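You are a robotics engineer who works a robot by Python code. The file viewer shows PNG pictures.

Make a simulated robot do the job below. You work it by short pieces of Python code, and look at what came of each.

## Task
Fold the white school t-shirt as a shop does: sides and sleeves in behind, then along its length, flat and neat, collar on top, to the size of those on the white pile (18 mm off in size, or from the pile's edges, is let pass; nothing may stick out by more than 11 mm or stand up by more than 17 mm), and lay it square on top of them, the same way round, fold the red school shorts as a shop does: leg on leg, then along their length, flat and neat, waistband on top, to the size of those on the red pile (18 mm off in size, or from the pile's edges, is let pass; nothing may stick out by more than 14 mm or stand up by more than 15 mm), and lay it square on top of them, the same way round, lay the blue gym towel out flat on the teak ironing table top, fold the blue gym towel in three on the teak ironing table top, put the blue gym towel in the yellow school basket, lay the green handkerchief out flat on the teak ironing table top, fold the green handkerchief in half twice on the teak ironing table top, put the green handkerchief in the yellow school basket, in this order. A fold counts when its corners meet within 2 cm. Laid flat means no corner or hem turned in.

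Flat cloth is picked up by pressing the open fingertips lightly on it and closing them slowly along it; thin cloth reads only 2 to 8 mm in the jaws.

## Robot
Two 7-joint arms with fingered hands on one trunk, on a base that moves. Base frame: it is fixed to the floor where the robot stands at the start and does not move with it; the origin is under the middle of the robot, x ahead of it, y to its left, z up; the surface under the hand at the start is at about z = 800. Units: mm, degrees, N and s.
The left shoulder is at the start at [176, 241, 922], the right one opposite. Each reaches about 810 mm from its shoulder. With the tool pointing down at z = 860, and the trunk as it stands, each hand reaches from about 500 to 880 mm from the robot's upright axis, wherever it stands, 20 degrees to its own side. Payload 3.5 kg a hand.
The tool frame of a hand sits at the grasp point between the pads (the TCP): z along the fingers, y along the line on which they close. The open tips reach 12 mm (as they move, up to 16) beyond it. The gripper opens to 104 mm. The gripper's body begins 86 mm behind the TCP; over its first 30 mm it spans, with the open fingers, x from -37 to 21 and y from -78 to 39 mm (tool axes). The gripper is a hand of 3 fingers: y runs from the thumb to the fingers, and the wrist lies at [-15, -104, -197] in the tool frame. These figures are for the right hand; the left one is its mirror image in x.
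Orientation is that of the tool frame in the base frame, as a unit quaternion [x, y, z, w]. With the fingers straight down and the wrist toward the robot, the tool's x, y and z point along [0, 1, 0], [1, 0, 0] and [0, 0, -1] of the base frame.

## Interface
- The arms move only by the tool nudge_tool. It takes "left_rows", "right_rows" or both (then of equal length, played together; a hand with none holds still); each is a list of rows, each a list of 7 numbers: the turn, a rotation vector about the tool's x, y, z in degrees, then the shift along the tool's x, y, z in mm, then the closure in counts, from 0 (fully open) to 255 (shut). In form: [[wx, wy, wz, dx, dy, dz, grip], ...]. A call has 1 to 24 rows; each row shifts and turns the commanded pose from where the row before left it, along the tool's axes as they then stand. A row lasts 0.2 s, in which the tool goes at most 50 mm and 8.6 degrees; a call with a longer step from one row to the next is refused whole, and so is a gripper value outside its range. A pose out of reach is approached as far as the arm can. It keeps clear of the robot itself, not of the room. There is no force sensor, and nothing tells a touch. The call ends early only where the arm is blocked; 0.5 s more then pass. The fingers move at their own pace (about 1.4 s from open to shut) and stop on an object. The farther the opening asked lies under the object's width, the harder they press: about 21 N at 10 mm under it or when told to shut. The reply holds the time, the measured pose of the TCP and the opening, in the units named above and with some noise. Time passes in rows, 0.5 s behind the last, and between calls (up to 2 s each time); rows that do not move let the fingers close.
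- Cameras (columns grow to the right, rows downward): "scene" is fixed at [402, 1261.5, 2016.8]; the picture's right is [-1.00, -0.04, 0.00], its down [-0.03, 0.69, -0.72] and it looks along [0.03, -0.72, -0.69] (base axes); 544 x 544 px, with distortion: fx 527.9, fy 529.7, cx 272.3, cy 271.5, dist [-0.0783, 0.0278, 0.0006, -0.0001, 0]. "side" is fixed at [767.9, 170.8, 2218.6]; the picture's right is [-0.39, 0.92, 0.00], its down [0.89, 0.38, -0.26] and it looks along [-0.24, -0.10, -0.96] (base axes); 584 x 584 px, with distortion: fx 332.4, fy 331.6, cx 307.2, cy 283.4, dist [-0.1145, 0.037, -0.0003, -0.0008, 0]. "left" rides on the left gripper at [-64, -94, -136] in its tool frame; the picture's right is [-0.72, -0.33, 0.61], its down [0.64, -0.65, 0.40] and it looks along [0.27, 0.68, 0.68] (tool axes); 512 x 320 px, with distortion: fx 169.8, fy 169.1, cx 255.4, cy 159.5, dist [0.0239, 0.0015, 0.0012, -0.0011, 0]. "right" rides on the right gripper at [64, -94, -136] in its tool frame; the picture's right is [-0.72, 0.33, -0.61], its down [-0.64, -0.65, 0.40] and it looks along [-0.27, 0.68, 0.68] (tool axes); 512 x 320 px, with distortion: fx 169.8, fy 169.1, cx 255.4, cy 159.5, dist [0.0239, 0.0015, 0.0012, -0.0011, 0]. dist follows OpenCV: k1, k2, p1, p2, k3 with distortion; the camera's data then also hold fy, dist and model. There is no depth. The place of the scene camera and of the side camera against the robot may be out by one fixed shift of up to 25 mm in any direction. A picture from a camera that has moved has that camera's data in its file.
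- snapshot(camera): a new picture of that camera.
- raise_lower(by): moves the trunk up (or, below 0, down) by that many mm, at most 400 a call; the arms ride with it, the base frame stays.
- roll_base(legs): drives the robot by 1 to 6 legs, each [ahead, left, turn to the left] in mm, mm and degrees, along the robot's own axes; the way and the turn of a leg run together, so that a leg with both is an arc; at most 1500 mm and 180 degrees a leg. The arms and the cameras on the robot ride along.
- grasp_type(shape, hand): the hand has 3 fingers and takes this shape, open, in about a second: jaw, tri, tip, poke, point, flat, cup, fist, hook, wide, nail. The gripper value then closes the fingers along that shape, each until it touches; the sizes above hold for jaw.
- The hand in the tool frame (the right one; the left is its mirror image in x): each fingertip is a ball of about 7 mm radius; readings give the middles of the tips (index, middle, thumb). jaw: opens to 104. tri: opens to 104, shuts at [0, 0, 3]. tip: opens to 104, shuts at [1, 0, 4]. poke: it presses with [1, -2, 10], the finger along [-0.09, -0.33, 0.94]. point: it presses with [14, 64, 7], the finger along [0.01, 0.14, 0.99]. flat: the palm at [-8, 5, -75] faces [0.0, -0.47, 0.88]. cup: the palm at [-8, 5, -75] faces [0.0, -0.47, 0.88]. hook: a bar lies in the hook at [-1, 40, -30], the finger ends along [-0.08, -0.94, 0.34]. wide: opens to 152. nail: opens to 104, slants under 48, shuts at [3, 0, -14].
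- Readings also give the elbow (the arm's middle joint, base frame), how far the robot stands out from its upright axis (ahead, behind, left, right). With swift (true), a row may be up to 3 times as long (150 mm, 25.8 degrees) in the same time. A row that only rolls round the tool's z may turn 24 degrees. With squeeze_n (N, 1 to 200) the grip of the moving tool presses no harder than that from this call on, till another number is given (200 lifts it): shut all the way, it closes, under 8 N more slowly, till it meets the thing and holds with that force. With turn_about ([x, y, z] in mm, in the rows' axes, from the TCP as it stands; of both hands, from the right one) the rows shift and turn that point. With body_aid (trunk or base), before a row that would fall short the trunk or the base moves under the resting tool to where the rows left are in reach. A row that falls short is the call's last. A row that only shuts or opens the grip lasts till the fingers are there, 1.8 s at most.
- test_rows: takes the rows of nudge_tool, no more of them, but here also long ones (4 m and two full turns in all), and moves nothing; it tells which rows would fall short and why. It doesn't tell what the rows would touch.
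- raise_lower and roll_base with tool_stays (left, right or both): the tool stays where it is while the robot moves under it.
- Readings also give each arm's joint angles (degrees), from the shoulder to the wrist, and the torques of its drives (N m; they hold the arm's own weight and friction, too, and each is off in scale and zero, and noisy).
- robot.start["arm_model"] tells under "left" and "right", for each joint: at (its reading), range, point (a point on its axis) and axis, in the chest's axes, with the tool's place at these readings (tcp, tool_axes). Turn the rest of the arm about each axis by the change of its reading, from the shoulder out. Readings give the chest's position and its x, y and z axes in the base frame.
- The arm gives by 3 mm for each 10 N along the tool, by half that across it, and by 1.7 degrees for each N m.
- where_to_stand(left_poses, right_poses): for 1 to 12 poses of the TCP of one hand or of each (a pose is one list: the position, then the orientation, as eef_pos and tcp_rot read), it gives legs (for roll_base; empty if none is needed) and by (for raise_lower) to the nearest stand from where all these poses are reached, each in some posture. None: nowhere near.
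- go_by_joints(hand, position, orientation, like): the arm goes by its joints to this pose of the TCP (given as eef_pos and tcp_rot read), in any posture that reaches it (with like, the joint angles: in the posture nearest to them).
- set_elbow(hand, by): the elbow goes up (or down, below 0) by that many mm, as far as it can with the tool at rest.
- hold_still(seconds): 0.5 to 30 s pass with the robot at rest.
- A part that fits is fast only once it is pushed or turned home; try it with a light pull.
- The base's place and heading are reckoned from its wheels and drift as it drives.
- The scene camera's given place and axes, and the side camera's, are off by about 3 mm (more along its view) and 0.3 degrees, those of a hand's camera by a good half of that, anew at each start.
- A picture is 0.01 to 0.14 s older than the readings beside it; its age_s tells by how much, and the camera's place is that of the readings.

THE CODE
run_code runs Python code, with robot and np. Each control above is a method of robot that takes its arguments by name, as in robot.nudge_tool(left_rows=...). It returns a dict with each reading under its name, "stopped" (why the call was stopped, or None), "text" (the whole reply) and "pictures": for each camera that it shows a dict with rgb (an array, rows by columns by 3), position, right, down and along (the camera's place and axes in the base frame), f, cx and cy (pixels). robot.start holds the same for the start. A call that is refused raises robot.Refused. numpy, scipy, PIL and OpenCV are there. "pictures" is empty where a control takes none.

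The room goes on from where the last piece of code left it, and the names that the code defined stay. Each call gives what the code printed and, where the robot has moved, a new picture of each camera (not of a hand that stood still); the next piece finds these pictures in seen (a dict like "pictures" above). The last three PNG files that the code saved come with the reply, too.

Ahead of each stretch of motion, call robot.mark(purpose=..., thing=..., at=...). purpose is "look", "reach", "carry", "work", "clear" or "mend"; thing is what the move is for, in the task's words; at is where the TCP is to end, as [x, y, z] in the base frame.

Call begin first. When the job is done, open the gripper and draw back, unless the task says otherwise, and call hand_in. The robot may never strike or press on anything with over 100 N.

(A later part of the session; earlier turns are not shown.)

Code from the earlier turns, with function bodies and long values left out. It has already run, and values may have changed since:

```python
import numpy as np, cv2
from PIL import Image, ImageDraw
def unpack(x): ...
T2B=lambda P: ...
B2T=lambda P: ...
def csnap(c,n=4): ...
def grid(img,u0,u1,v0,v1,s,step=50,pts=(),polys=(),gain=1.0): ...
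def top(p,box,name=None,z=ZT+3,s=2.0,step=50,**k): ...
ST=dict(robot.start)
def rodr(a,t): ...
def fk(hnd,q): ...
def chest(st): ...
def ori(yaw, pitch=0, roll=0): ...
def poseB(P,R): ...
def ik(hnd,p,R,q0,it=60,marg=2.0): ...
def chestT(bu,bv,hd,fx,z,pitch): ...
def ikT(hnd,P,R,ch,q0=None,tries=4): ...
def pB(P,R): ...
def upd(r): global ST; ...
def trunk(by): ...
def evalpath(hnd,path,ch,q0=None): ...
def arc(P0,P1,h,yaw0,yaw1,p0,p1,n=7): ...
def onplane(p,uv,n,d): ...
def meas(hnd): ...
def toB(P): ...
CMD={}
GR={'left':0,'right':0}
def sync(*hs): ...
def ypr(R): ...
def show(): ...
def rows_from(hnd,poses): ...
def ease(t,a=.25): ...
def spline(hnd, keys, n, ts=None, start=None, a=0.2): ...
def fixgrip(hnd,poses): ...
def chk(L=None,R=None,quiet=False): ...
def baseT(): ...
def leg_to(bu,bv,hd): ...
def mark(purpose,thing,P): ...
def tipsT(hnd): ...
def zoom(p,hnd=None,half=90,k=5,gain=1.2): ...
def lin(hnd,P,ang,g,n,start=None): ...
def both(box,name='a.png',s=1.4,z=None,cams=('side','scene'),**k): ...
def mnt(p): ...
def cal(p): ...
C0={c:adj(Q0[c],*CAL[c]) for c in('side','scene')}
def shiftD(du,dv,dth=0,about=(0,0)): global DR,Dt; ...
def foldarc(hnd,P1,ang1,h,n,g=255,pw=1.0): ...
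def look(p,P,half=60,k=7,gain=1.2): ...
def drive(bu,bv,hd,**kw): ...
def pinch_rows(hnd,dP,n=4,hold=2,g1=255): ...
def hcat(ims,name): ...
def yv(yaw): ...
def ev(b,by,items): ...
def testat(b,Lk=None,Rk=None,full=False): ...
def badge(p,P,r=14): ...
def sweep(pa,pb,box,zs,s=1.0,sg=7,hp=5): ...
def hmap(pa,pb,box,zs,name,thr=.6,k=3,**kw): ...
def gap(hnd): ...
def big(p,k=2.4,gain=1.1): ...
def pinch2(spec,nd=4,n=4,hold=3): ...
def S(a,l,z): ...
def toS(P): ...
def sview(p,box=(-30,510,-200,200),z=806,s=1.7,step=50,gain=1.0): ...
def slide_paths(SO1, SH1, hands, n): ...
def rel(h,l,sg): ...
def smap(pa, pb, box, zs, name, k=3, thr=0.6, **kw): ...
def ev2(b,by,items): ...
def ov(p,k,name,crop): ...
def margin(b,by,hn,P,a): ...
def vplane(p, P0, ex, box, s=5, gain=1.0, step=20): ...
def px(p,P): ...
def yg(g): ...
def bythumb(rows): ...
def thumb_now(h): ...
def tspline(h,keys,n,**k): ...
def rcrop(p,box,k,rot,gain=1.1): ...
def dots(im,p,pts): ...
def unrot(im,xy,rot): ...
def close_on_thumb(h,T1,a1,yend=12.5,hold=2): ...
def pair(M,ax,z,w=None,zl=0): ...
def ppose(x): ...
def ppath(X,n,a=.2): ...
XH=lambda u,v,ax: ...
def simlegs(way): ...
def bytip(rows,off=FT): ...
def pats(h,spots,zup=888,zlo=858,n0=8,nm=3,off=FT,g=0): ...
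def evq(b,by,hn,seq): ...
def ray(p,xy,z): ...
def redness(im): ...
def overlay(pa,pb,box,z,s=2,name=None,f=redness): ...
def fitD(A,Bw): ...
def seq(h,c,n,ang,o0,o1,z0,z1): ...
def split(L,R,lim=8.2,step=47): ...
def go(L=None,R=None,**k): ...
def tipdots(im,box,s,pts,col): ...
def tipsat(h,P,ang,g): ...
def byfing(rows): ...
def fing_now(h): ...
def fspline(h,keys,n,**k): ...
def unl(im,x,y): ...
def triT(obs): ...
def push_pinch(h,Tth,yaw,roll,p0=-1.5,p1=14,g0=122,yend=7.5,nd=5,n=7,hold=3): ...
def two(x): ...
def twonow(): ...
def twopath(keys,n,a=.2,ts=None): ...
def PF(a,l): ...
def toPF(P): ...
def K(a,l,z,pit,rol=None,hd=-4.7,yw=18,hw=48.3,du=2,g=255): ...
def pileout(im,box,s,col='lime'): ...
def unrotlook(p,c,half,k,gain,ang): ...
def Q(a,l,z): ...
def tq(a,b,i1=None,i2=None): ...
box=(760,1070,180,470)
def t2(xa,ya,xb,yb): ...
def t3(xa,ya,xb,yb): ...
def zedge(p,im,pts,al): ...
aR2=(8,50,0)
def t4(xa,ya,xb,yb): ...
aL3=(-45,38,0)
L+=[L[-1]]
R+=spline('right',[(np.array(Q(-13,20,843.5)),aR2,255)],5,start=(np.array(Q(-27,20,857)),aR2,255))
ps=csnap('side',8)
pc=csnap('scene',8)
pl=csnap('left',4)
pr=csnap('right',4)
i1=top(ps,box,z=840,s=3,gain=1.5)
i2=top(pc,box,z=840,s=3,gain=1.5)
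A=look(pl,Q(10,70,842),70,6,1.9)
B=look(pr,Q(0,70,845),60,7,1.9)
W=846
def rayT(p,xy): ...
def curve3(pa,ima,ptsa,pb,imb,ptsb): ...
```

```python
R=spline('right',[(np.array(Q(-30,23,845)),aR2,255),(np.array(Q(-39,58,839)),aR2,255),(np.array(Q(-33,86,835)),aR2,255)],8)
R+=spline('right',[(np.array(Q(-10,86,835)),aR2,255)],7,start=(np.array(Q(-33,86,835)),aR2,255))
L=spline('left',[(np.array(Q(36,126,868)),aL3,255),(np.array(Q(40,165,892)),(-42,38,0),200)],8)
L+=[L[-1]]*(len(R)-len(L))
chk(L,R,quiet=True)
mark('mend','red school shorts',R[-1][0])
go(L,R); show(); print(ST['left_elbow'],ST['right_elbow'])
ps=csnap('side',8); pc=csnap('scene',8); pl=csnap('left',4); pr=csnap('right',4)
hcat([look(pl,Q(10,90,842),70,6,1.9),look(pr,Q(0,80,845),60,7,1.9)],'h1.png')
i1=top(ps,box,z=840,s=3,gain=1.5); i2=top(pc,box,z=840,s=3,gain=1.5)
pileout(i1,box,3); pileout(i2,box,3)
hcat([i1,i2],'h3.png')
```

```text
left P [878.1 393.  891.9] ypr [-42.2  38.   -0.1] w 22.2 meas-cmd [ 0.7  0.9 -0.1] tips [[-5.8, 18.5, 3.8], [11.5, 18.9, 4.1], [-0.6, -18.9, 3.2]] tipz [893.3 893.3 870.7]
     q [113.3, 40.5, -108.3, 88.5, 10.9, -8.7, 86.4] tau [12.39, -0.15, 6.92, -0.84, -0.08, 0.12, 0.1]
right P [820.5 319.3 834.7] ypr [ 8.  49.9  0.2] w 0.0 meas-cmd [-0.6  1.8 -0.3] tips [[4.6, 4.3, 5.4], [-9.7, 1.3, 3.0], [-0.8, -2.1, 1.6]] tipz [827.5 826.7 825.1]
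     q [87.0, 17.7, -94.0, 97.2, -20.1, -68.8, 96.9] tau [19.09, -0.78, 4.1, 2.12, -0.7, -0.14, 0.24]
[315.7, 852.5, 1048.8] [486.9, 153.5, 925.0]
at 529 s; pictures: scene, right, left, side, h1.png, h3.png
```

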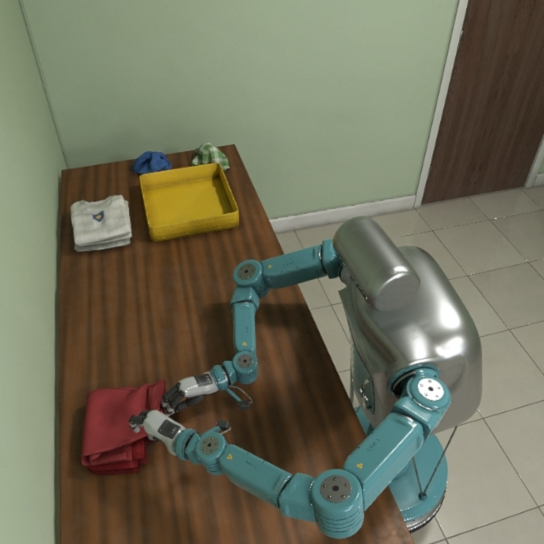

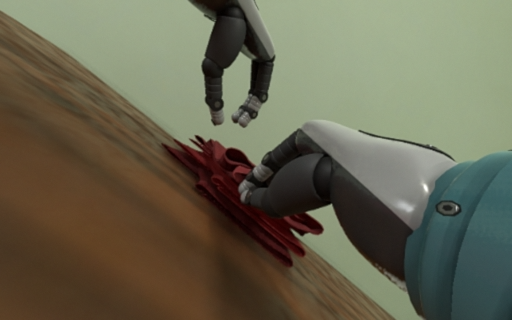

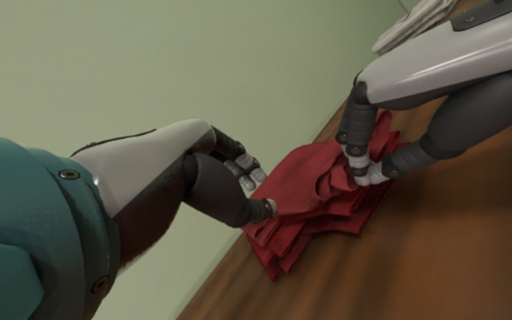

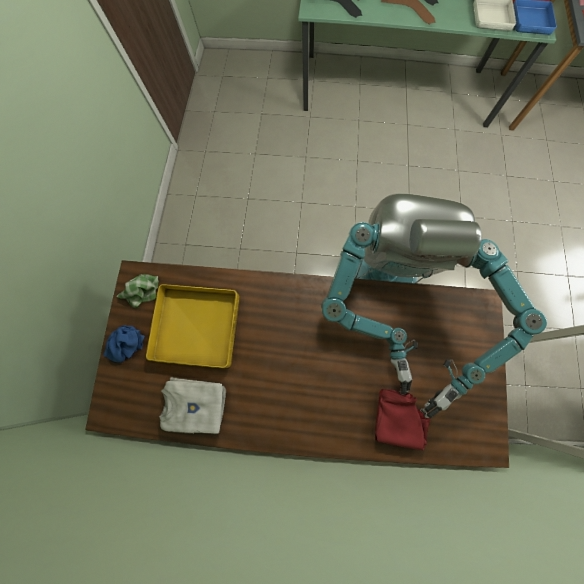

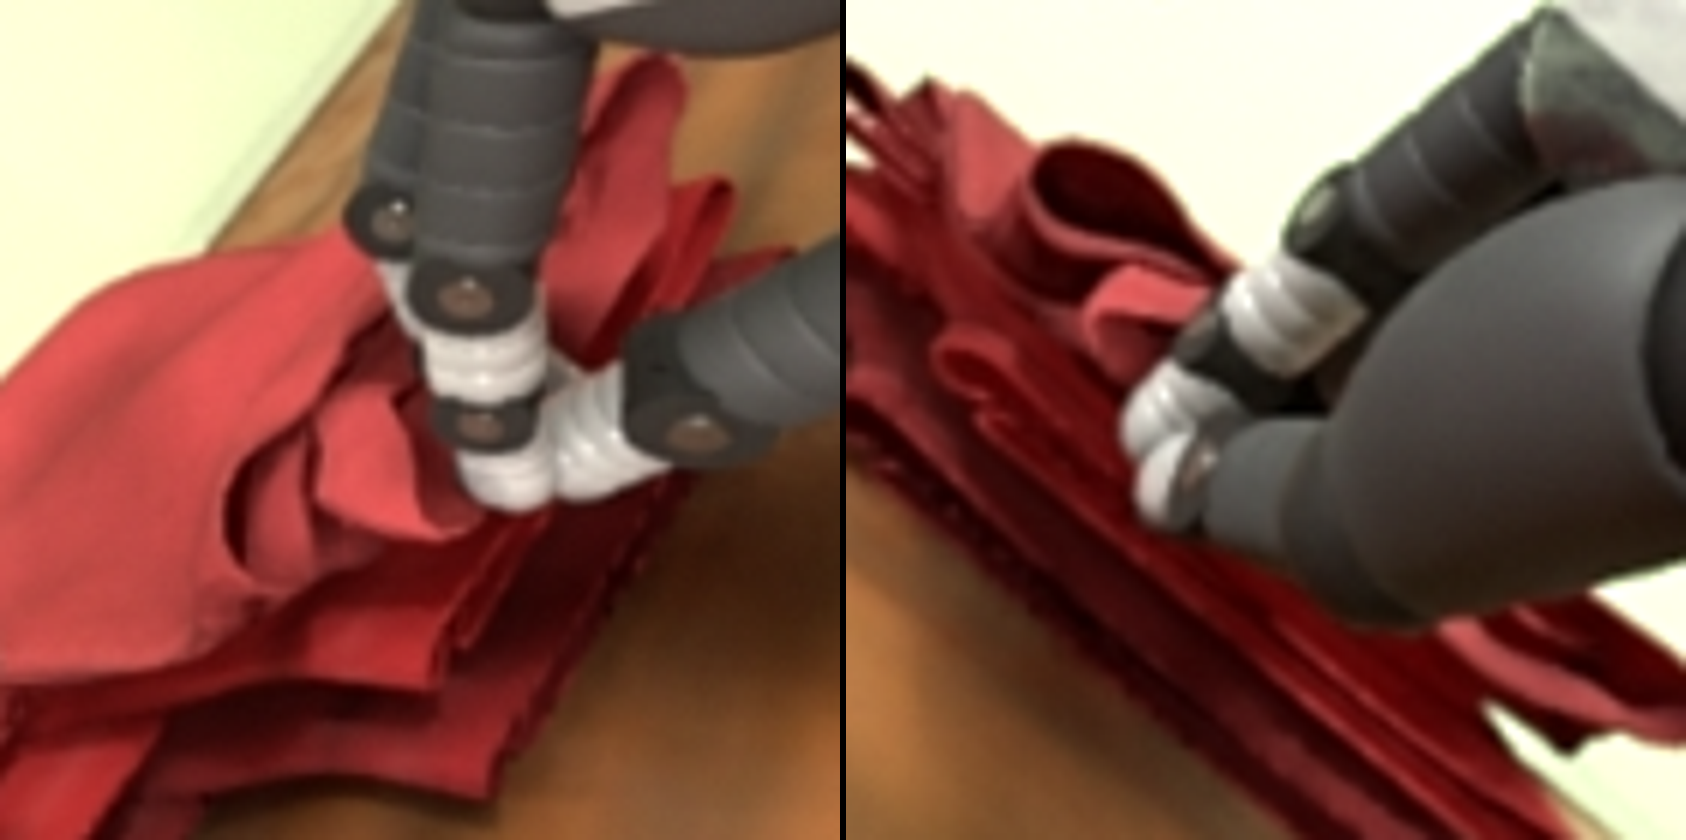

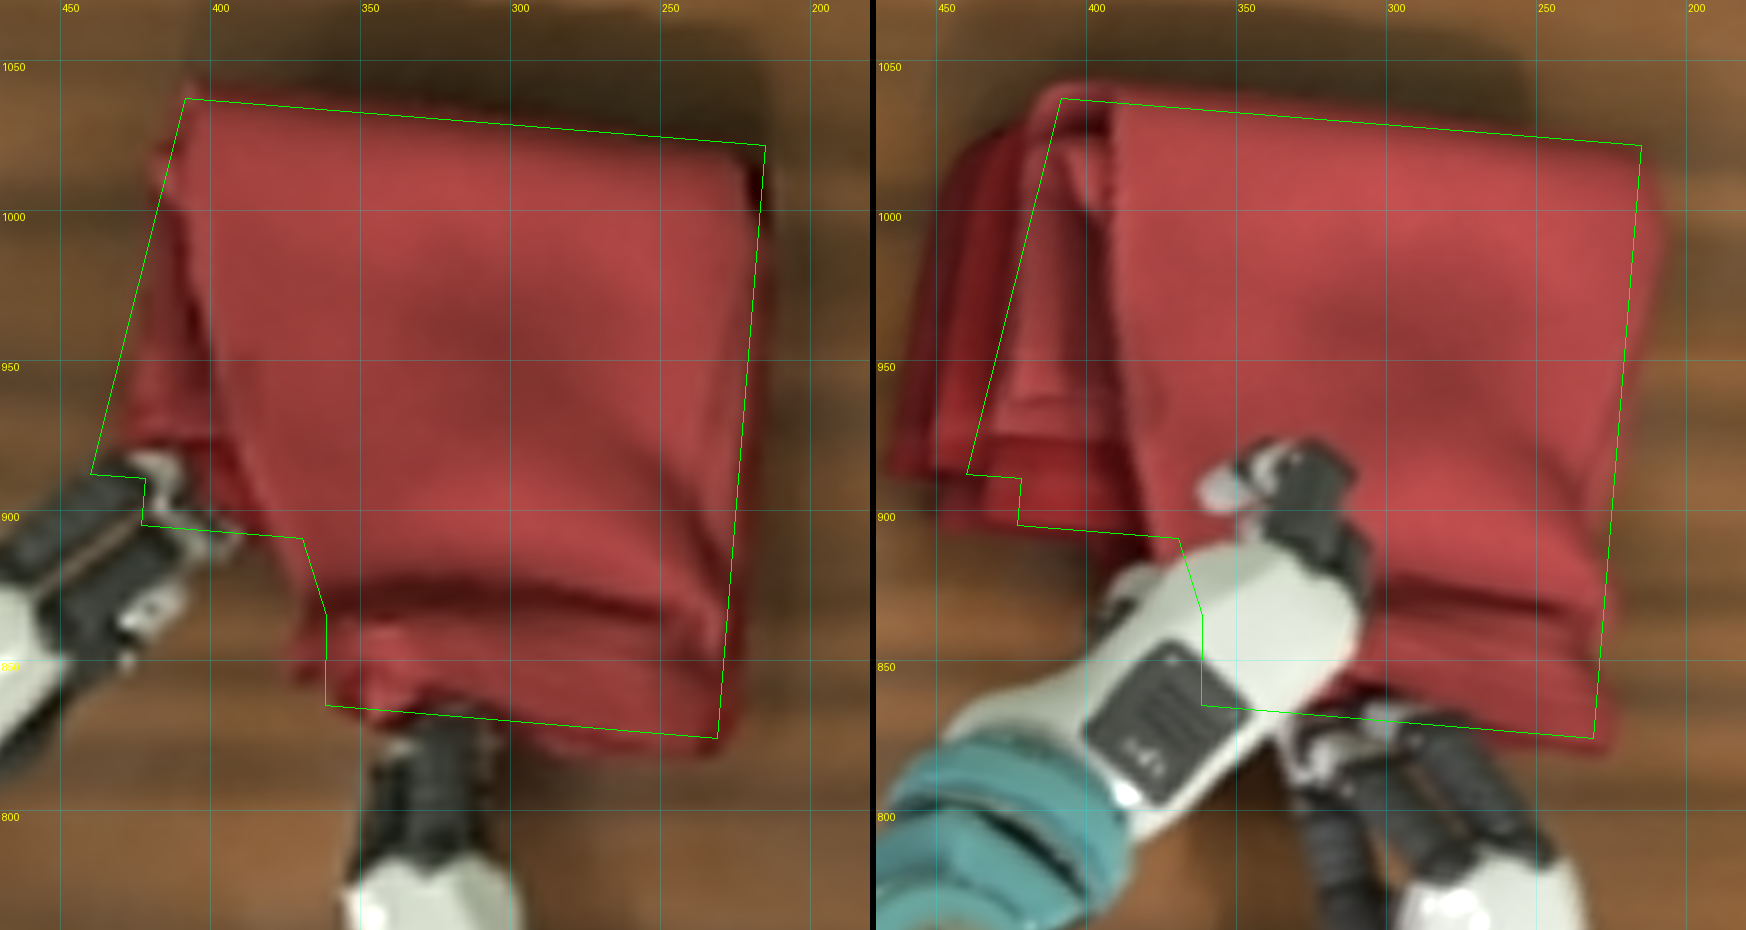

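```python
aL4=(-55,38,0)
def seq(h,segs,start=None):
    out=[]; 
    if start is None: P,R_=CMD[h]; start=(P,ypr(R_),GR[h])
    for keys,n,*a in segs:
        keys=[(np.array(k[0],float),k[1],k[2]) for k in keys]
        out+=spline(h,keys,n,start=start,a=a[0] if a else .2); start=keys[-1]
    return out
segs=[([(Q(52,120,888),(-50,38,0),225),(Q(54,90,874),aL4,232),(Q(54,90,844.5),aL4,232)],9),([(Q(54,90,844.5),aL4,232)],1)]
prev=54
for a_,z_ in((84,847),(114,849),(144,849)):
    segs+=[([(Q(prev+2,90,866),aL4,232),(Q(a_-2,90,868),aL4,232),(Q(a_,90,z_),aL4,232)],6),([(Q(a_,90,z_),aL4,232)],1)]; prev=a_
L=seq('left',segs)
print(tipsat('left',np.array(Q(54,90,844.5)),aL4,232))
chk(L[:24],None)
testat(baseT(),[(np.array(Q(144,90,849)),aL4)],[]) if False else None
ev2(baseT(),110,[('left',np.array(Q(144,90,849)),aL4),('left',np.array(Q(114,90,849)),aL4),('left',np.array(Q(144,90,849)),(-35,45,0))])
```

```text
[array([887.29098567, 302.81560581, 848.97656236]), array([901.21657042, 312.56640523, 848.97656236]), array([880.33538472, 323.20991421, 834.07639933])]
left 24 max turn 2.9 max step 18.0
every row is in reach
left fingertips at the last pose, as now bent (base frame): [[824.0, 544.0, 856.0], [836.0, 557.0, 857.0], [805.0, 568.0, 834.0]]
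(np.float64(143.332081613057), np.float64(348.6791721688953), np.float64(-4.421571909356061)) 110  | l e8 q[95, -1, -51, 11, 123, -40, -81] | l e0 q[87, 11, -53, 40, 109, -34, -59] | l e0 q[83, 11, -59, 51, 46, -11, 9]
at 529 s; pictures: scene, side
```

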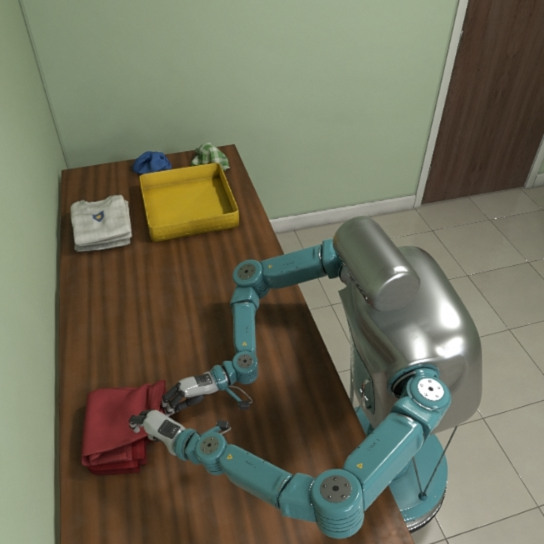

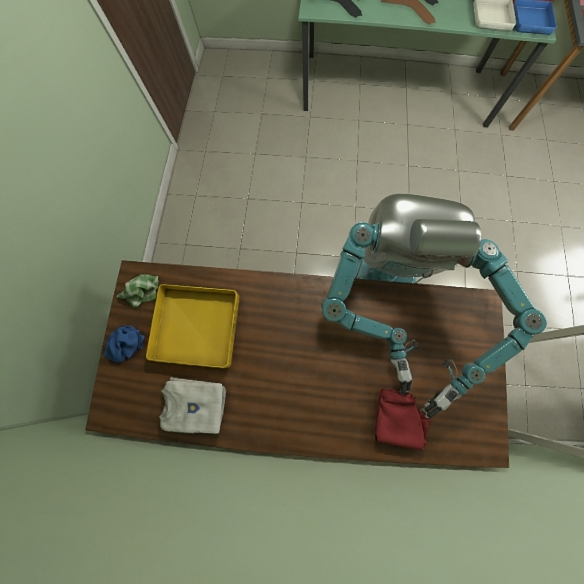

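```python
segs=[([(Q(52,120,888),(-50,38,0),240),(Q(54,88,874),aL4,255),(Q(54,88,842),aL4,255)],9),([(Q(54,88,842),aL4,255)],1)]
prev=54; pa=aL4
for a_,z_,an in((84,843.5,(-48,40,0)),(114,846,(-41,43,0)),(144,846,(-34,45,0))):
    segs+=[([(Q(prev+2,88,864),pa,255),(Q(a_-2,88,868),an,255),(Q(a_,88,z_),an,255)],6),([(Q(a_,88,z_),an,255)],1)]; prev=a_; pa=an
L=seq('left',segs)
ok=chk(L[:24],None,quiet=True); print(ok)
mark('work','red school shorts',L[-1][0])
go(L,None); show(); print(ST['left_elbow'],ST['right_elbow'])
ps=csnap('side',8); pc=csnap('scene',8); pl=csnap('left',4); pr=csnap('right',4)
hcat([look(pl,Q(80,90,842),120,4,1.9),look(pr,Q(0,80,845),60,8,1.9)],'h1.png')
i1=top(ps,box,z=840,s=3,gain=1.5); i2=top(pc,box,z=840,s=3,gain=1.5)
pileout(i1,box,3); pileout(i2,box,3)
hcat([i1,i2],'h3.png')
```

```text
True
left P [974.4 307.  846.6] ypr [-34.1  44.9   0.5] w 0.2 meas-cmd [-0.4  0.1  0.6] tips [[-4.8, 5.1, 4.0], [9.8, 0.9, 2.7], [1.4, -0.7, 0.8]] tipz [840.3 838.4 838.6]
     q [91.0, 12.6, -80.7, 48.2, 1.2, -5.6, 73.4] tau [11.52, 0.03, 3.9, 0.64, -0.11, 0.03, -0.02]
right P [820.1 319.2 834.8] ypr [ 8.  49.9  0.2] w 0.0 meas-cmd [-0.9  1.7 -0.2] tips [[4.6, 4.3, 5.4], [-9.7, 1.3, 3.0], [-0.8, -2.1, 1.6]] tipz [827.6 826.8 825.2]
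     q [87.0, 17.7, -94.0, 97.2, -20.2, -68.8, 96.9] tau [17.94, -1.19, 4.06, 2.04, -0.69, -0.23, 0.2]
[383.4, 729.3, 950.3] [486.9, 153.5, 925.0]
at 536 s; pictures: scene, left, side, h1.png, h3.png
```

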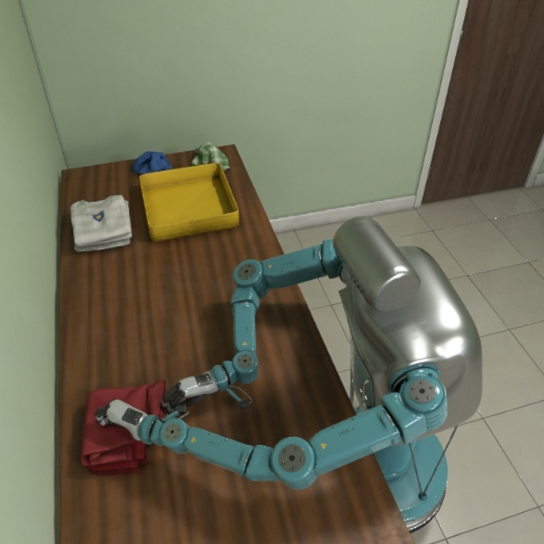

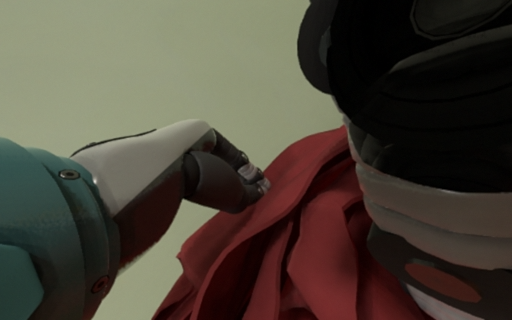

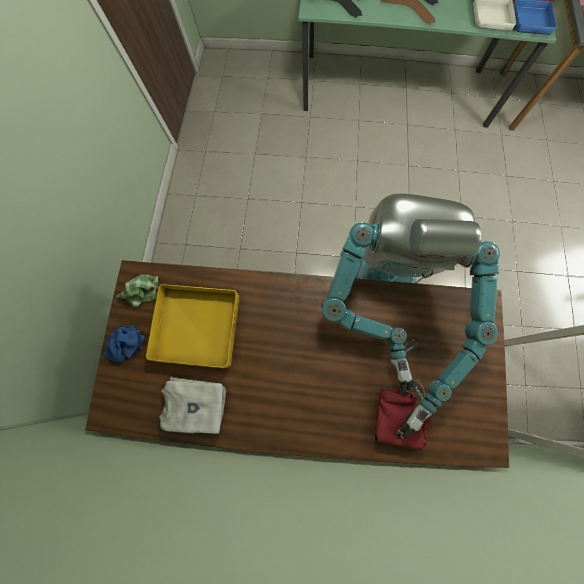

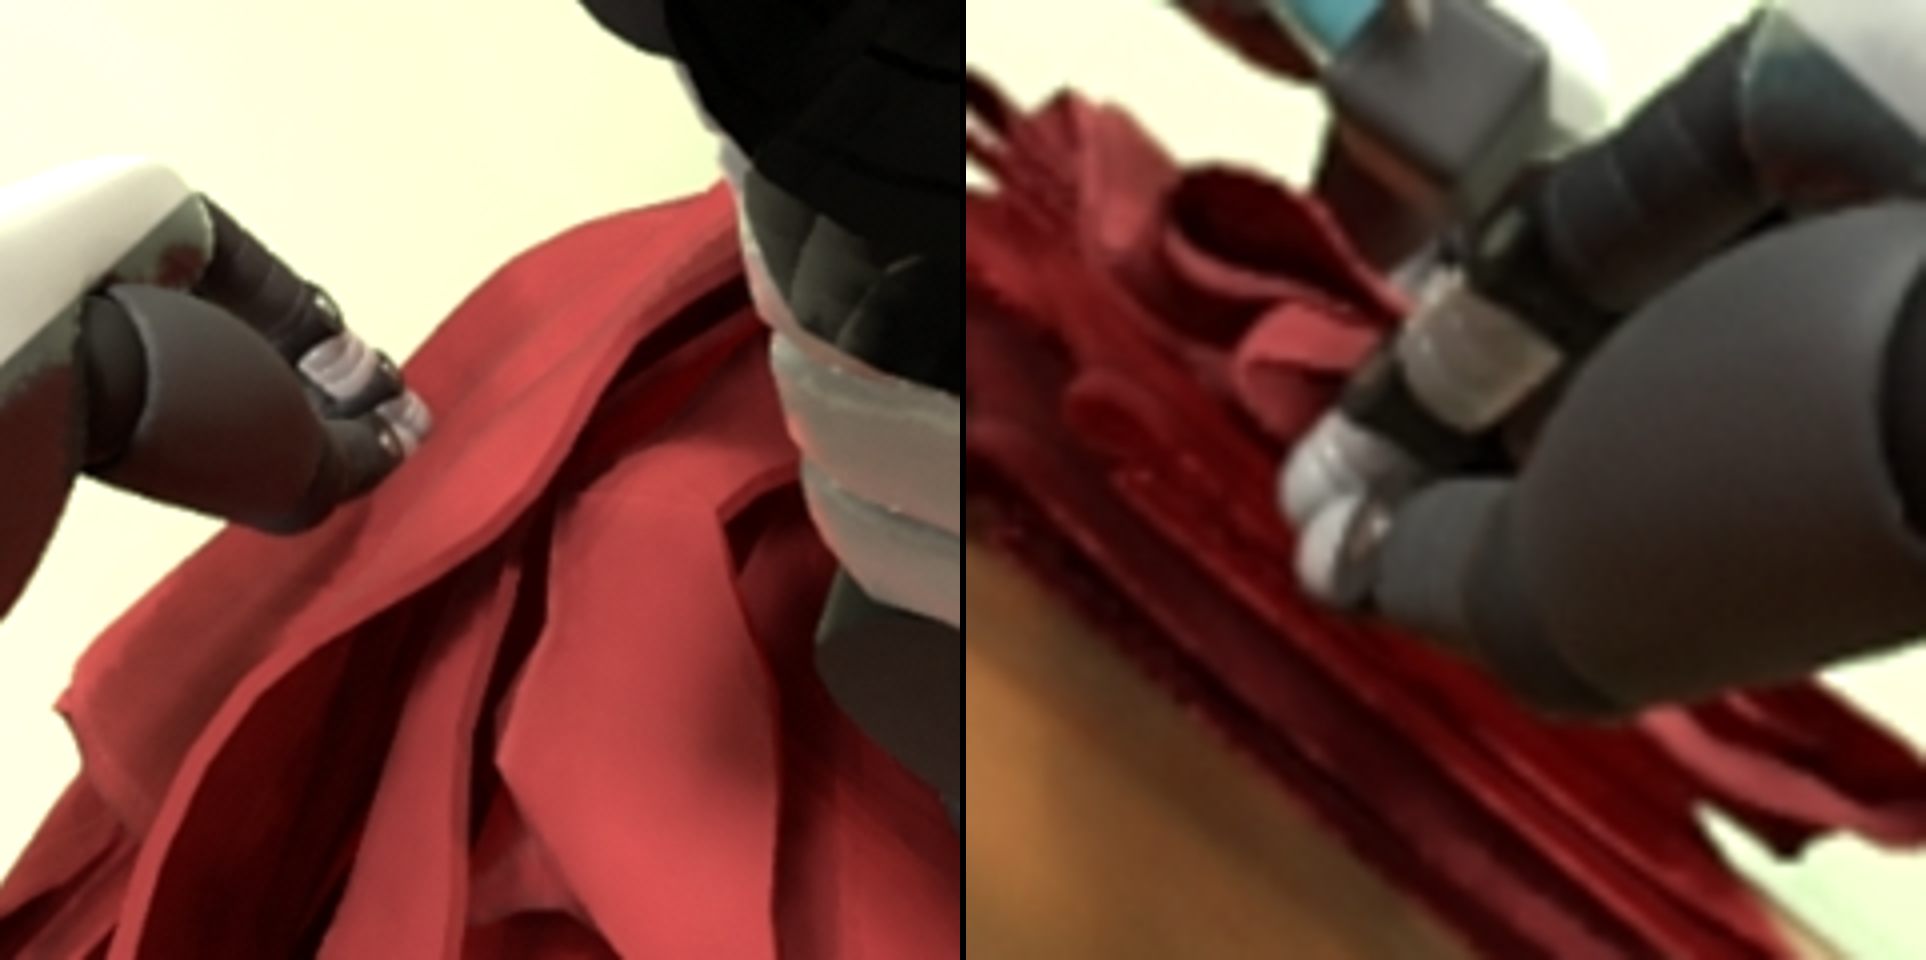

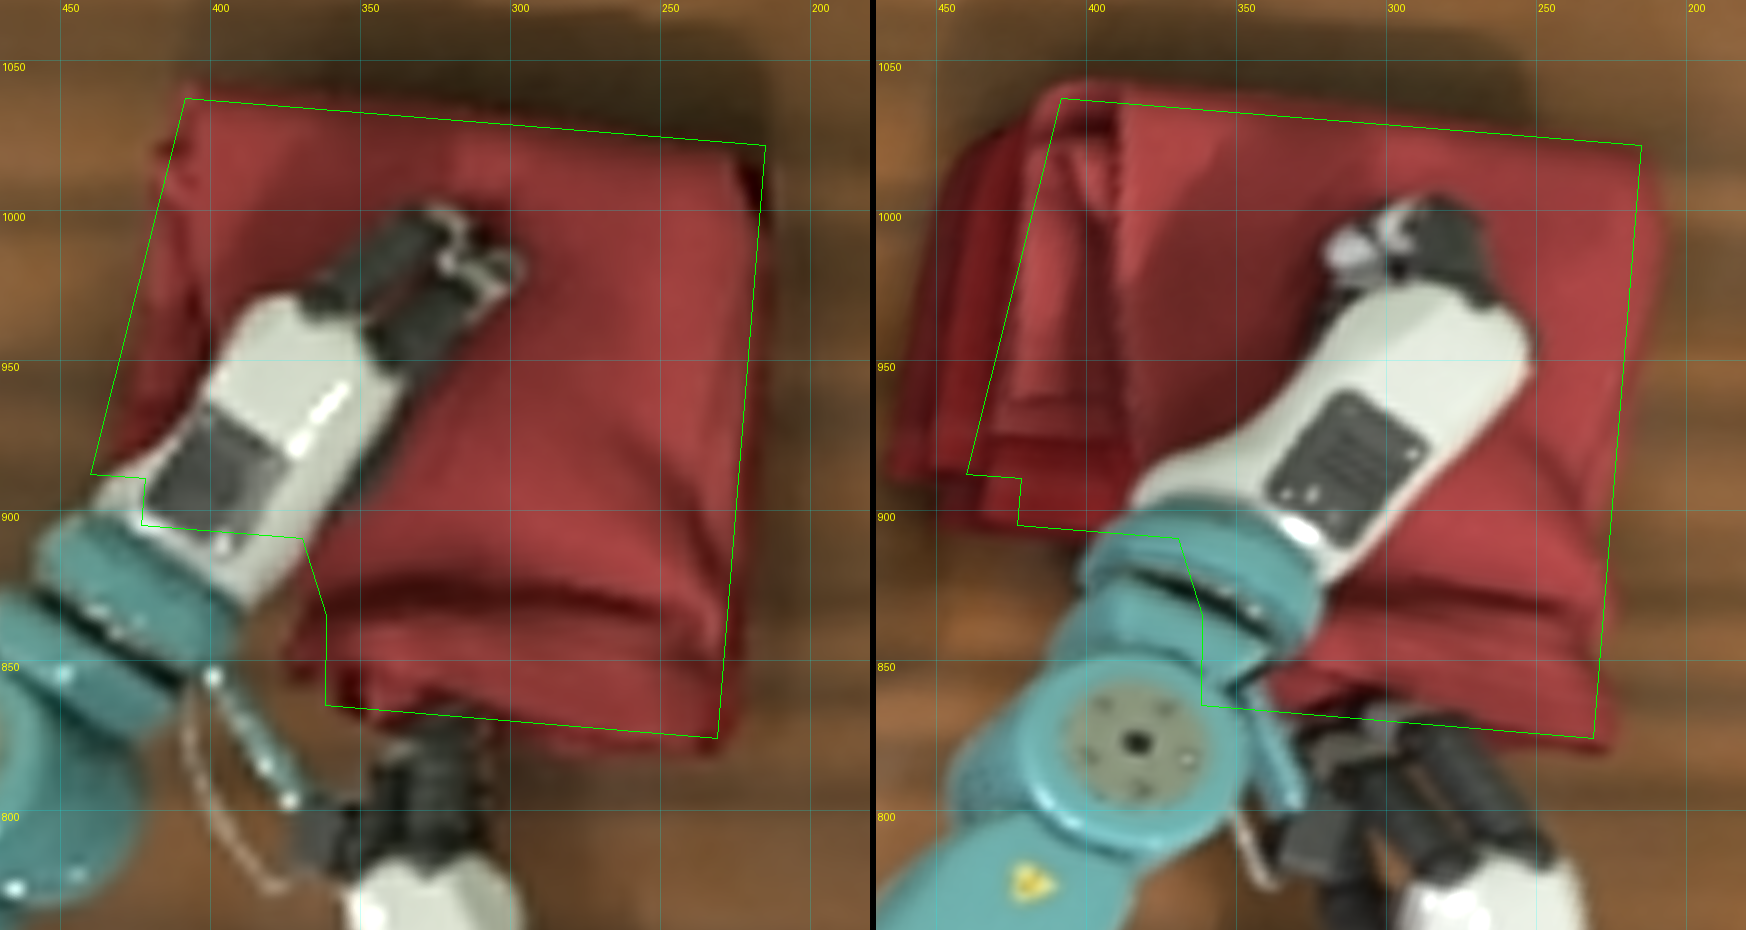

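```python
R=seq('right',[([(Q(-28,74,838),aR2,255),(Q(-30,40,872),(8,42,0),235),(Q(10,10,890),(8,30,0),215),(Q(50,0,888),(8,22,0),200)],14)])
L=seq('left',[([(Q(144,92,868),(-35,44,0),255),(Q(128,150,890),(-30,34,0),225),(Q(100,200,888),(-20,22,0),200)],14)])
chk(L,R,quiet=True)
mark('reach','red school shorts',R[-1][0])
go(L,R)
r=robot.grasp_type(shape='flat',hand='right'); upd(r); r=robot.grasp_type(shape='flat',hand='left'); upd(r); GR['left']=GR['right']=0
show(); print(ST['left_elbow'],ST['right_elbow'])
ps=csnap('side',8); pc=csnap('scene',8); pl=csnap('left',4); pr=csnap('right',4)
hcat([big(pl,2,1.6),big(pr,2,1.6)],'h1.png')
i1=top(ps,box,z=840,s=3,gain=1.5); i2=top(pc,box,z=840,s=3,gain=1.5)
pileout(i1,box,3); pileout(i2,box,3)
hcat([i1,i2],'h3.png')
```

```text
left P [941.4 421.7 887.8] ypr [-20.1  21.9   0.2] w 95.9 meas-cmd [ 1.3 -0.5 -0.2] tips [[-11.4, 93.2, -21.1], [11.4, 102.6, -16.4], [-45.2, 52.7, -46.6]] tipz [935.  934.2 943.5]
     q [132.9, 16.2, -142.7, 69.7, 64.4, -13.3, 76.5] tau [14.09, 0.61, 4.21, -4.51, -0.24, 0.22, 0.11]
right P [874.1 227.3 886.1] ypr [ 8.2 22.   0.3] w 95.8 meas-cmd [ 0.3  0.4 -1.9] tips [[12.2, 95.9, -24.8], [-11.3, 106.8, -19.7], [42.0, 56.0, -46.6]] tipz [938.  937.3 943.5]
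     q [105.6, 24.6, -88.3, 84.1, 38.5, -54.6, 63.6] tau [21.18, -0.65, 4.38, 0.48, -0.47, 0.49, 0.19]
[361.7, 754.1, 1142.1] [500.2, 122.0, 1027.7]
(picture shrunk)
at 541 s; pictures: scene, right, left, side, h1.png, h3.png
```

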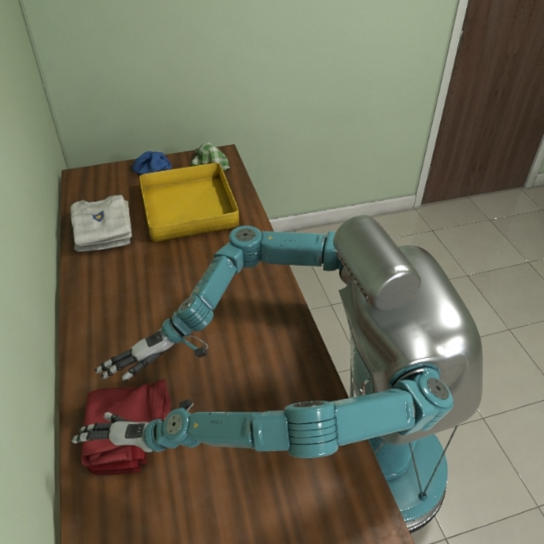

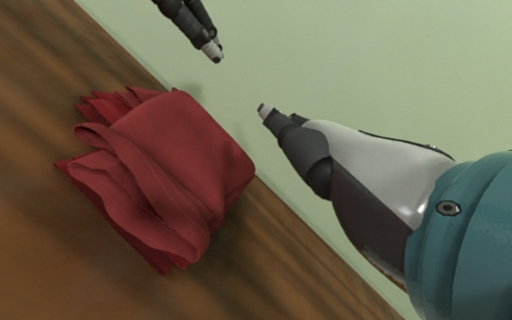

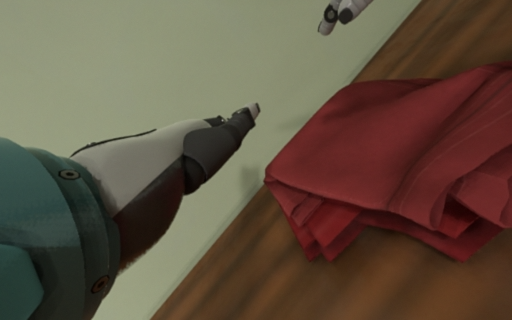

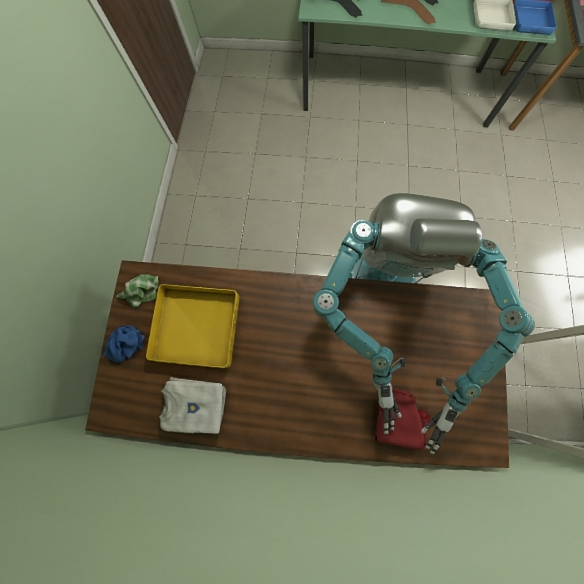

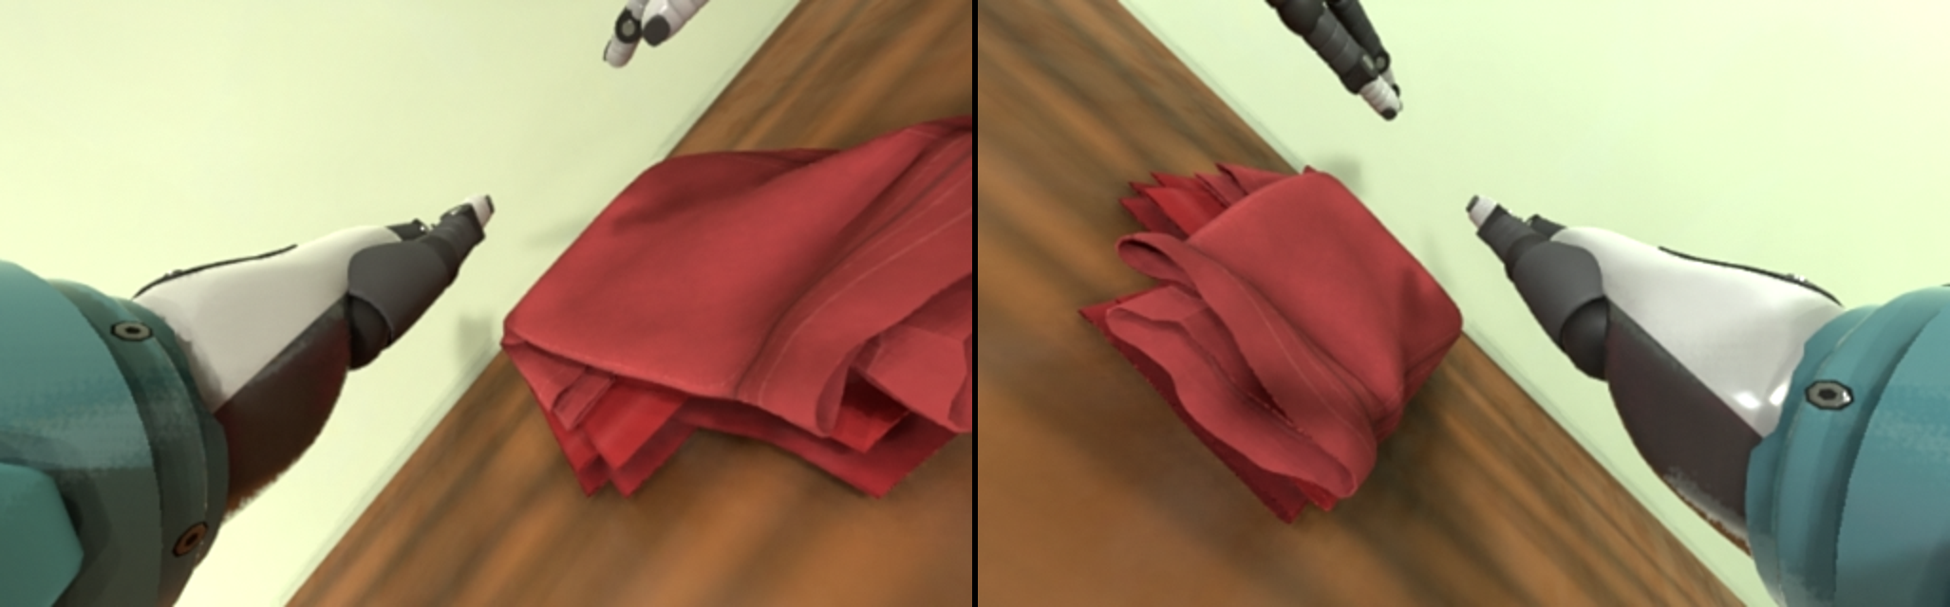

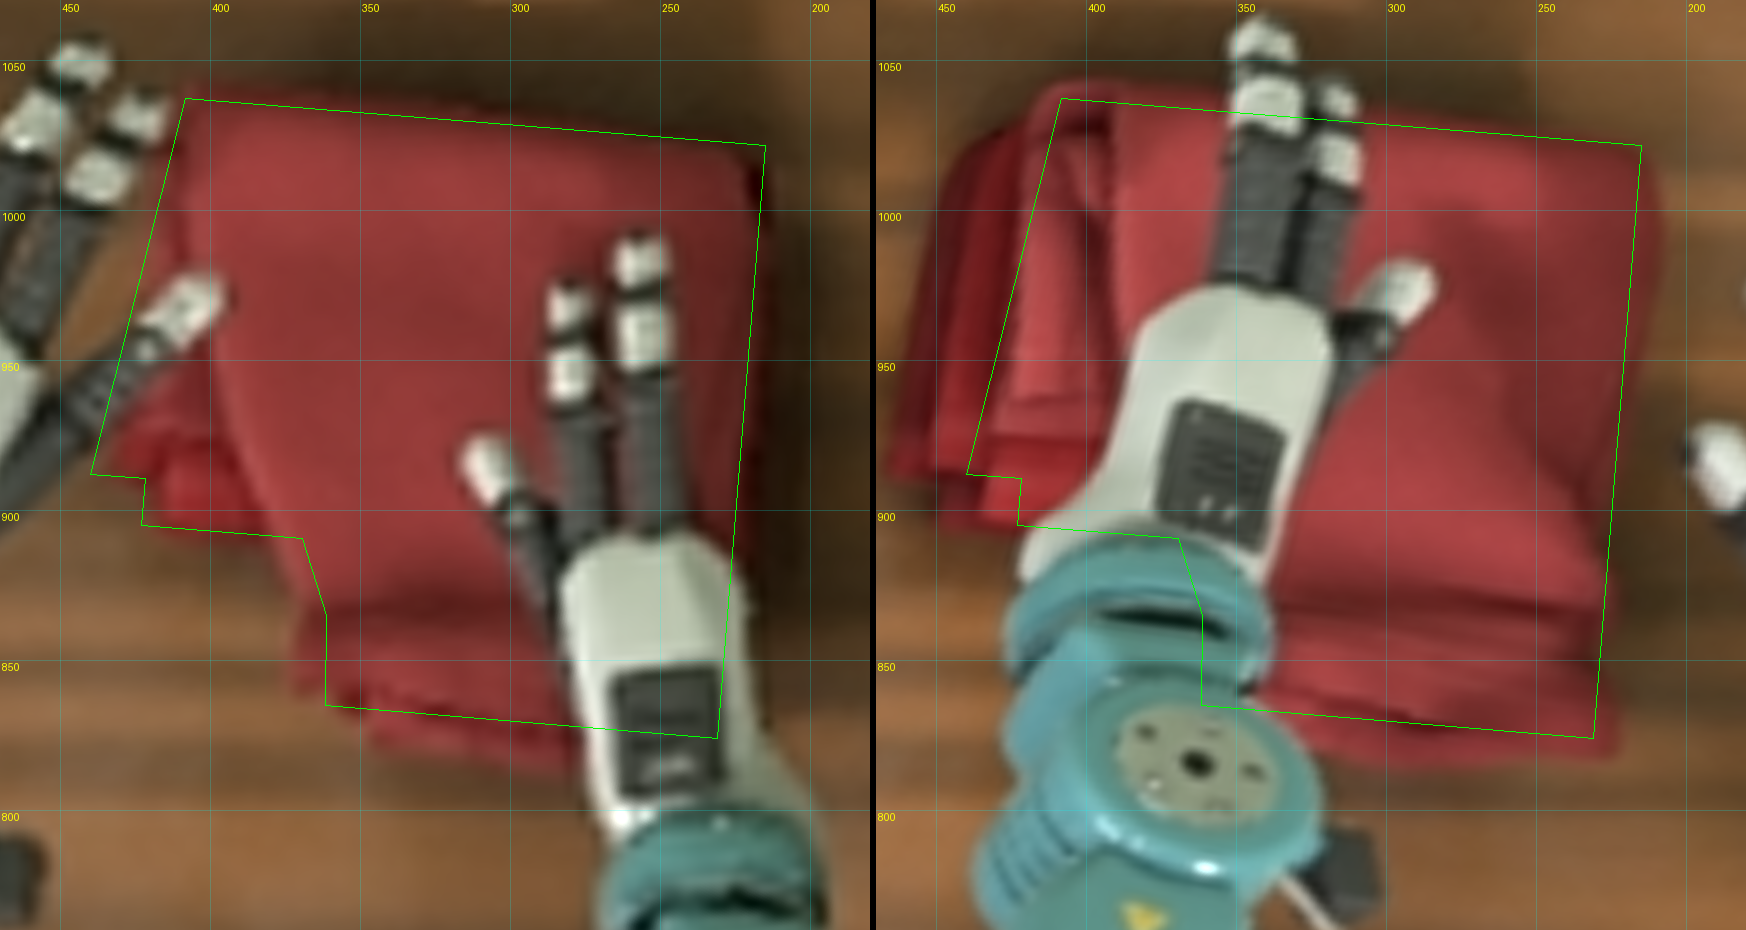

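```python
pl=csnap('left',10); pr=csnap('right',10)
def crop(p,x0,y0,x1,y1,k,gain=1.8):
    im=Image.fromarray(np.clip(p['rgb'][y0:y1,x0:x1]*gain,0,255).astype(np.uint8)); im=im.resize((im.width*k,im.height*k),Image.BICUBIC); im.info['map']=(x0,y0,k); return im
A=crop(pl,255,55,512,275,7); A.save('h1.png')
B=crop(pr,45,75,270,285,8); B.save('h2.png')
i1=top(C0['side'],box,z=822,s=3,gain=1.5); i2=top(C0['scene'],box,z=822,s=3,gain=1.5)
pileout(i1,box,3); pileout(i2,box,3)
hcat([i1,i2],'h3.png')
print(B2T(pl['position']),B2T(pr['position']))
```

```text
[788.09148959 409.14451767 976.16      ] [726.92650095 271.1428572  979.39768   ]
at 541 s; pictures: h1.png, h2.png, h3.png
```

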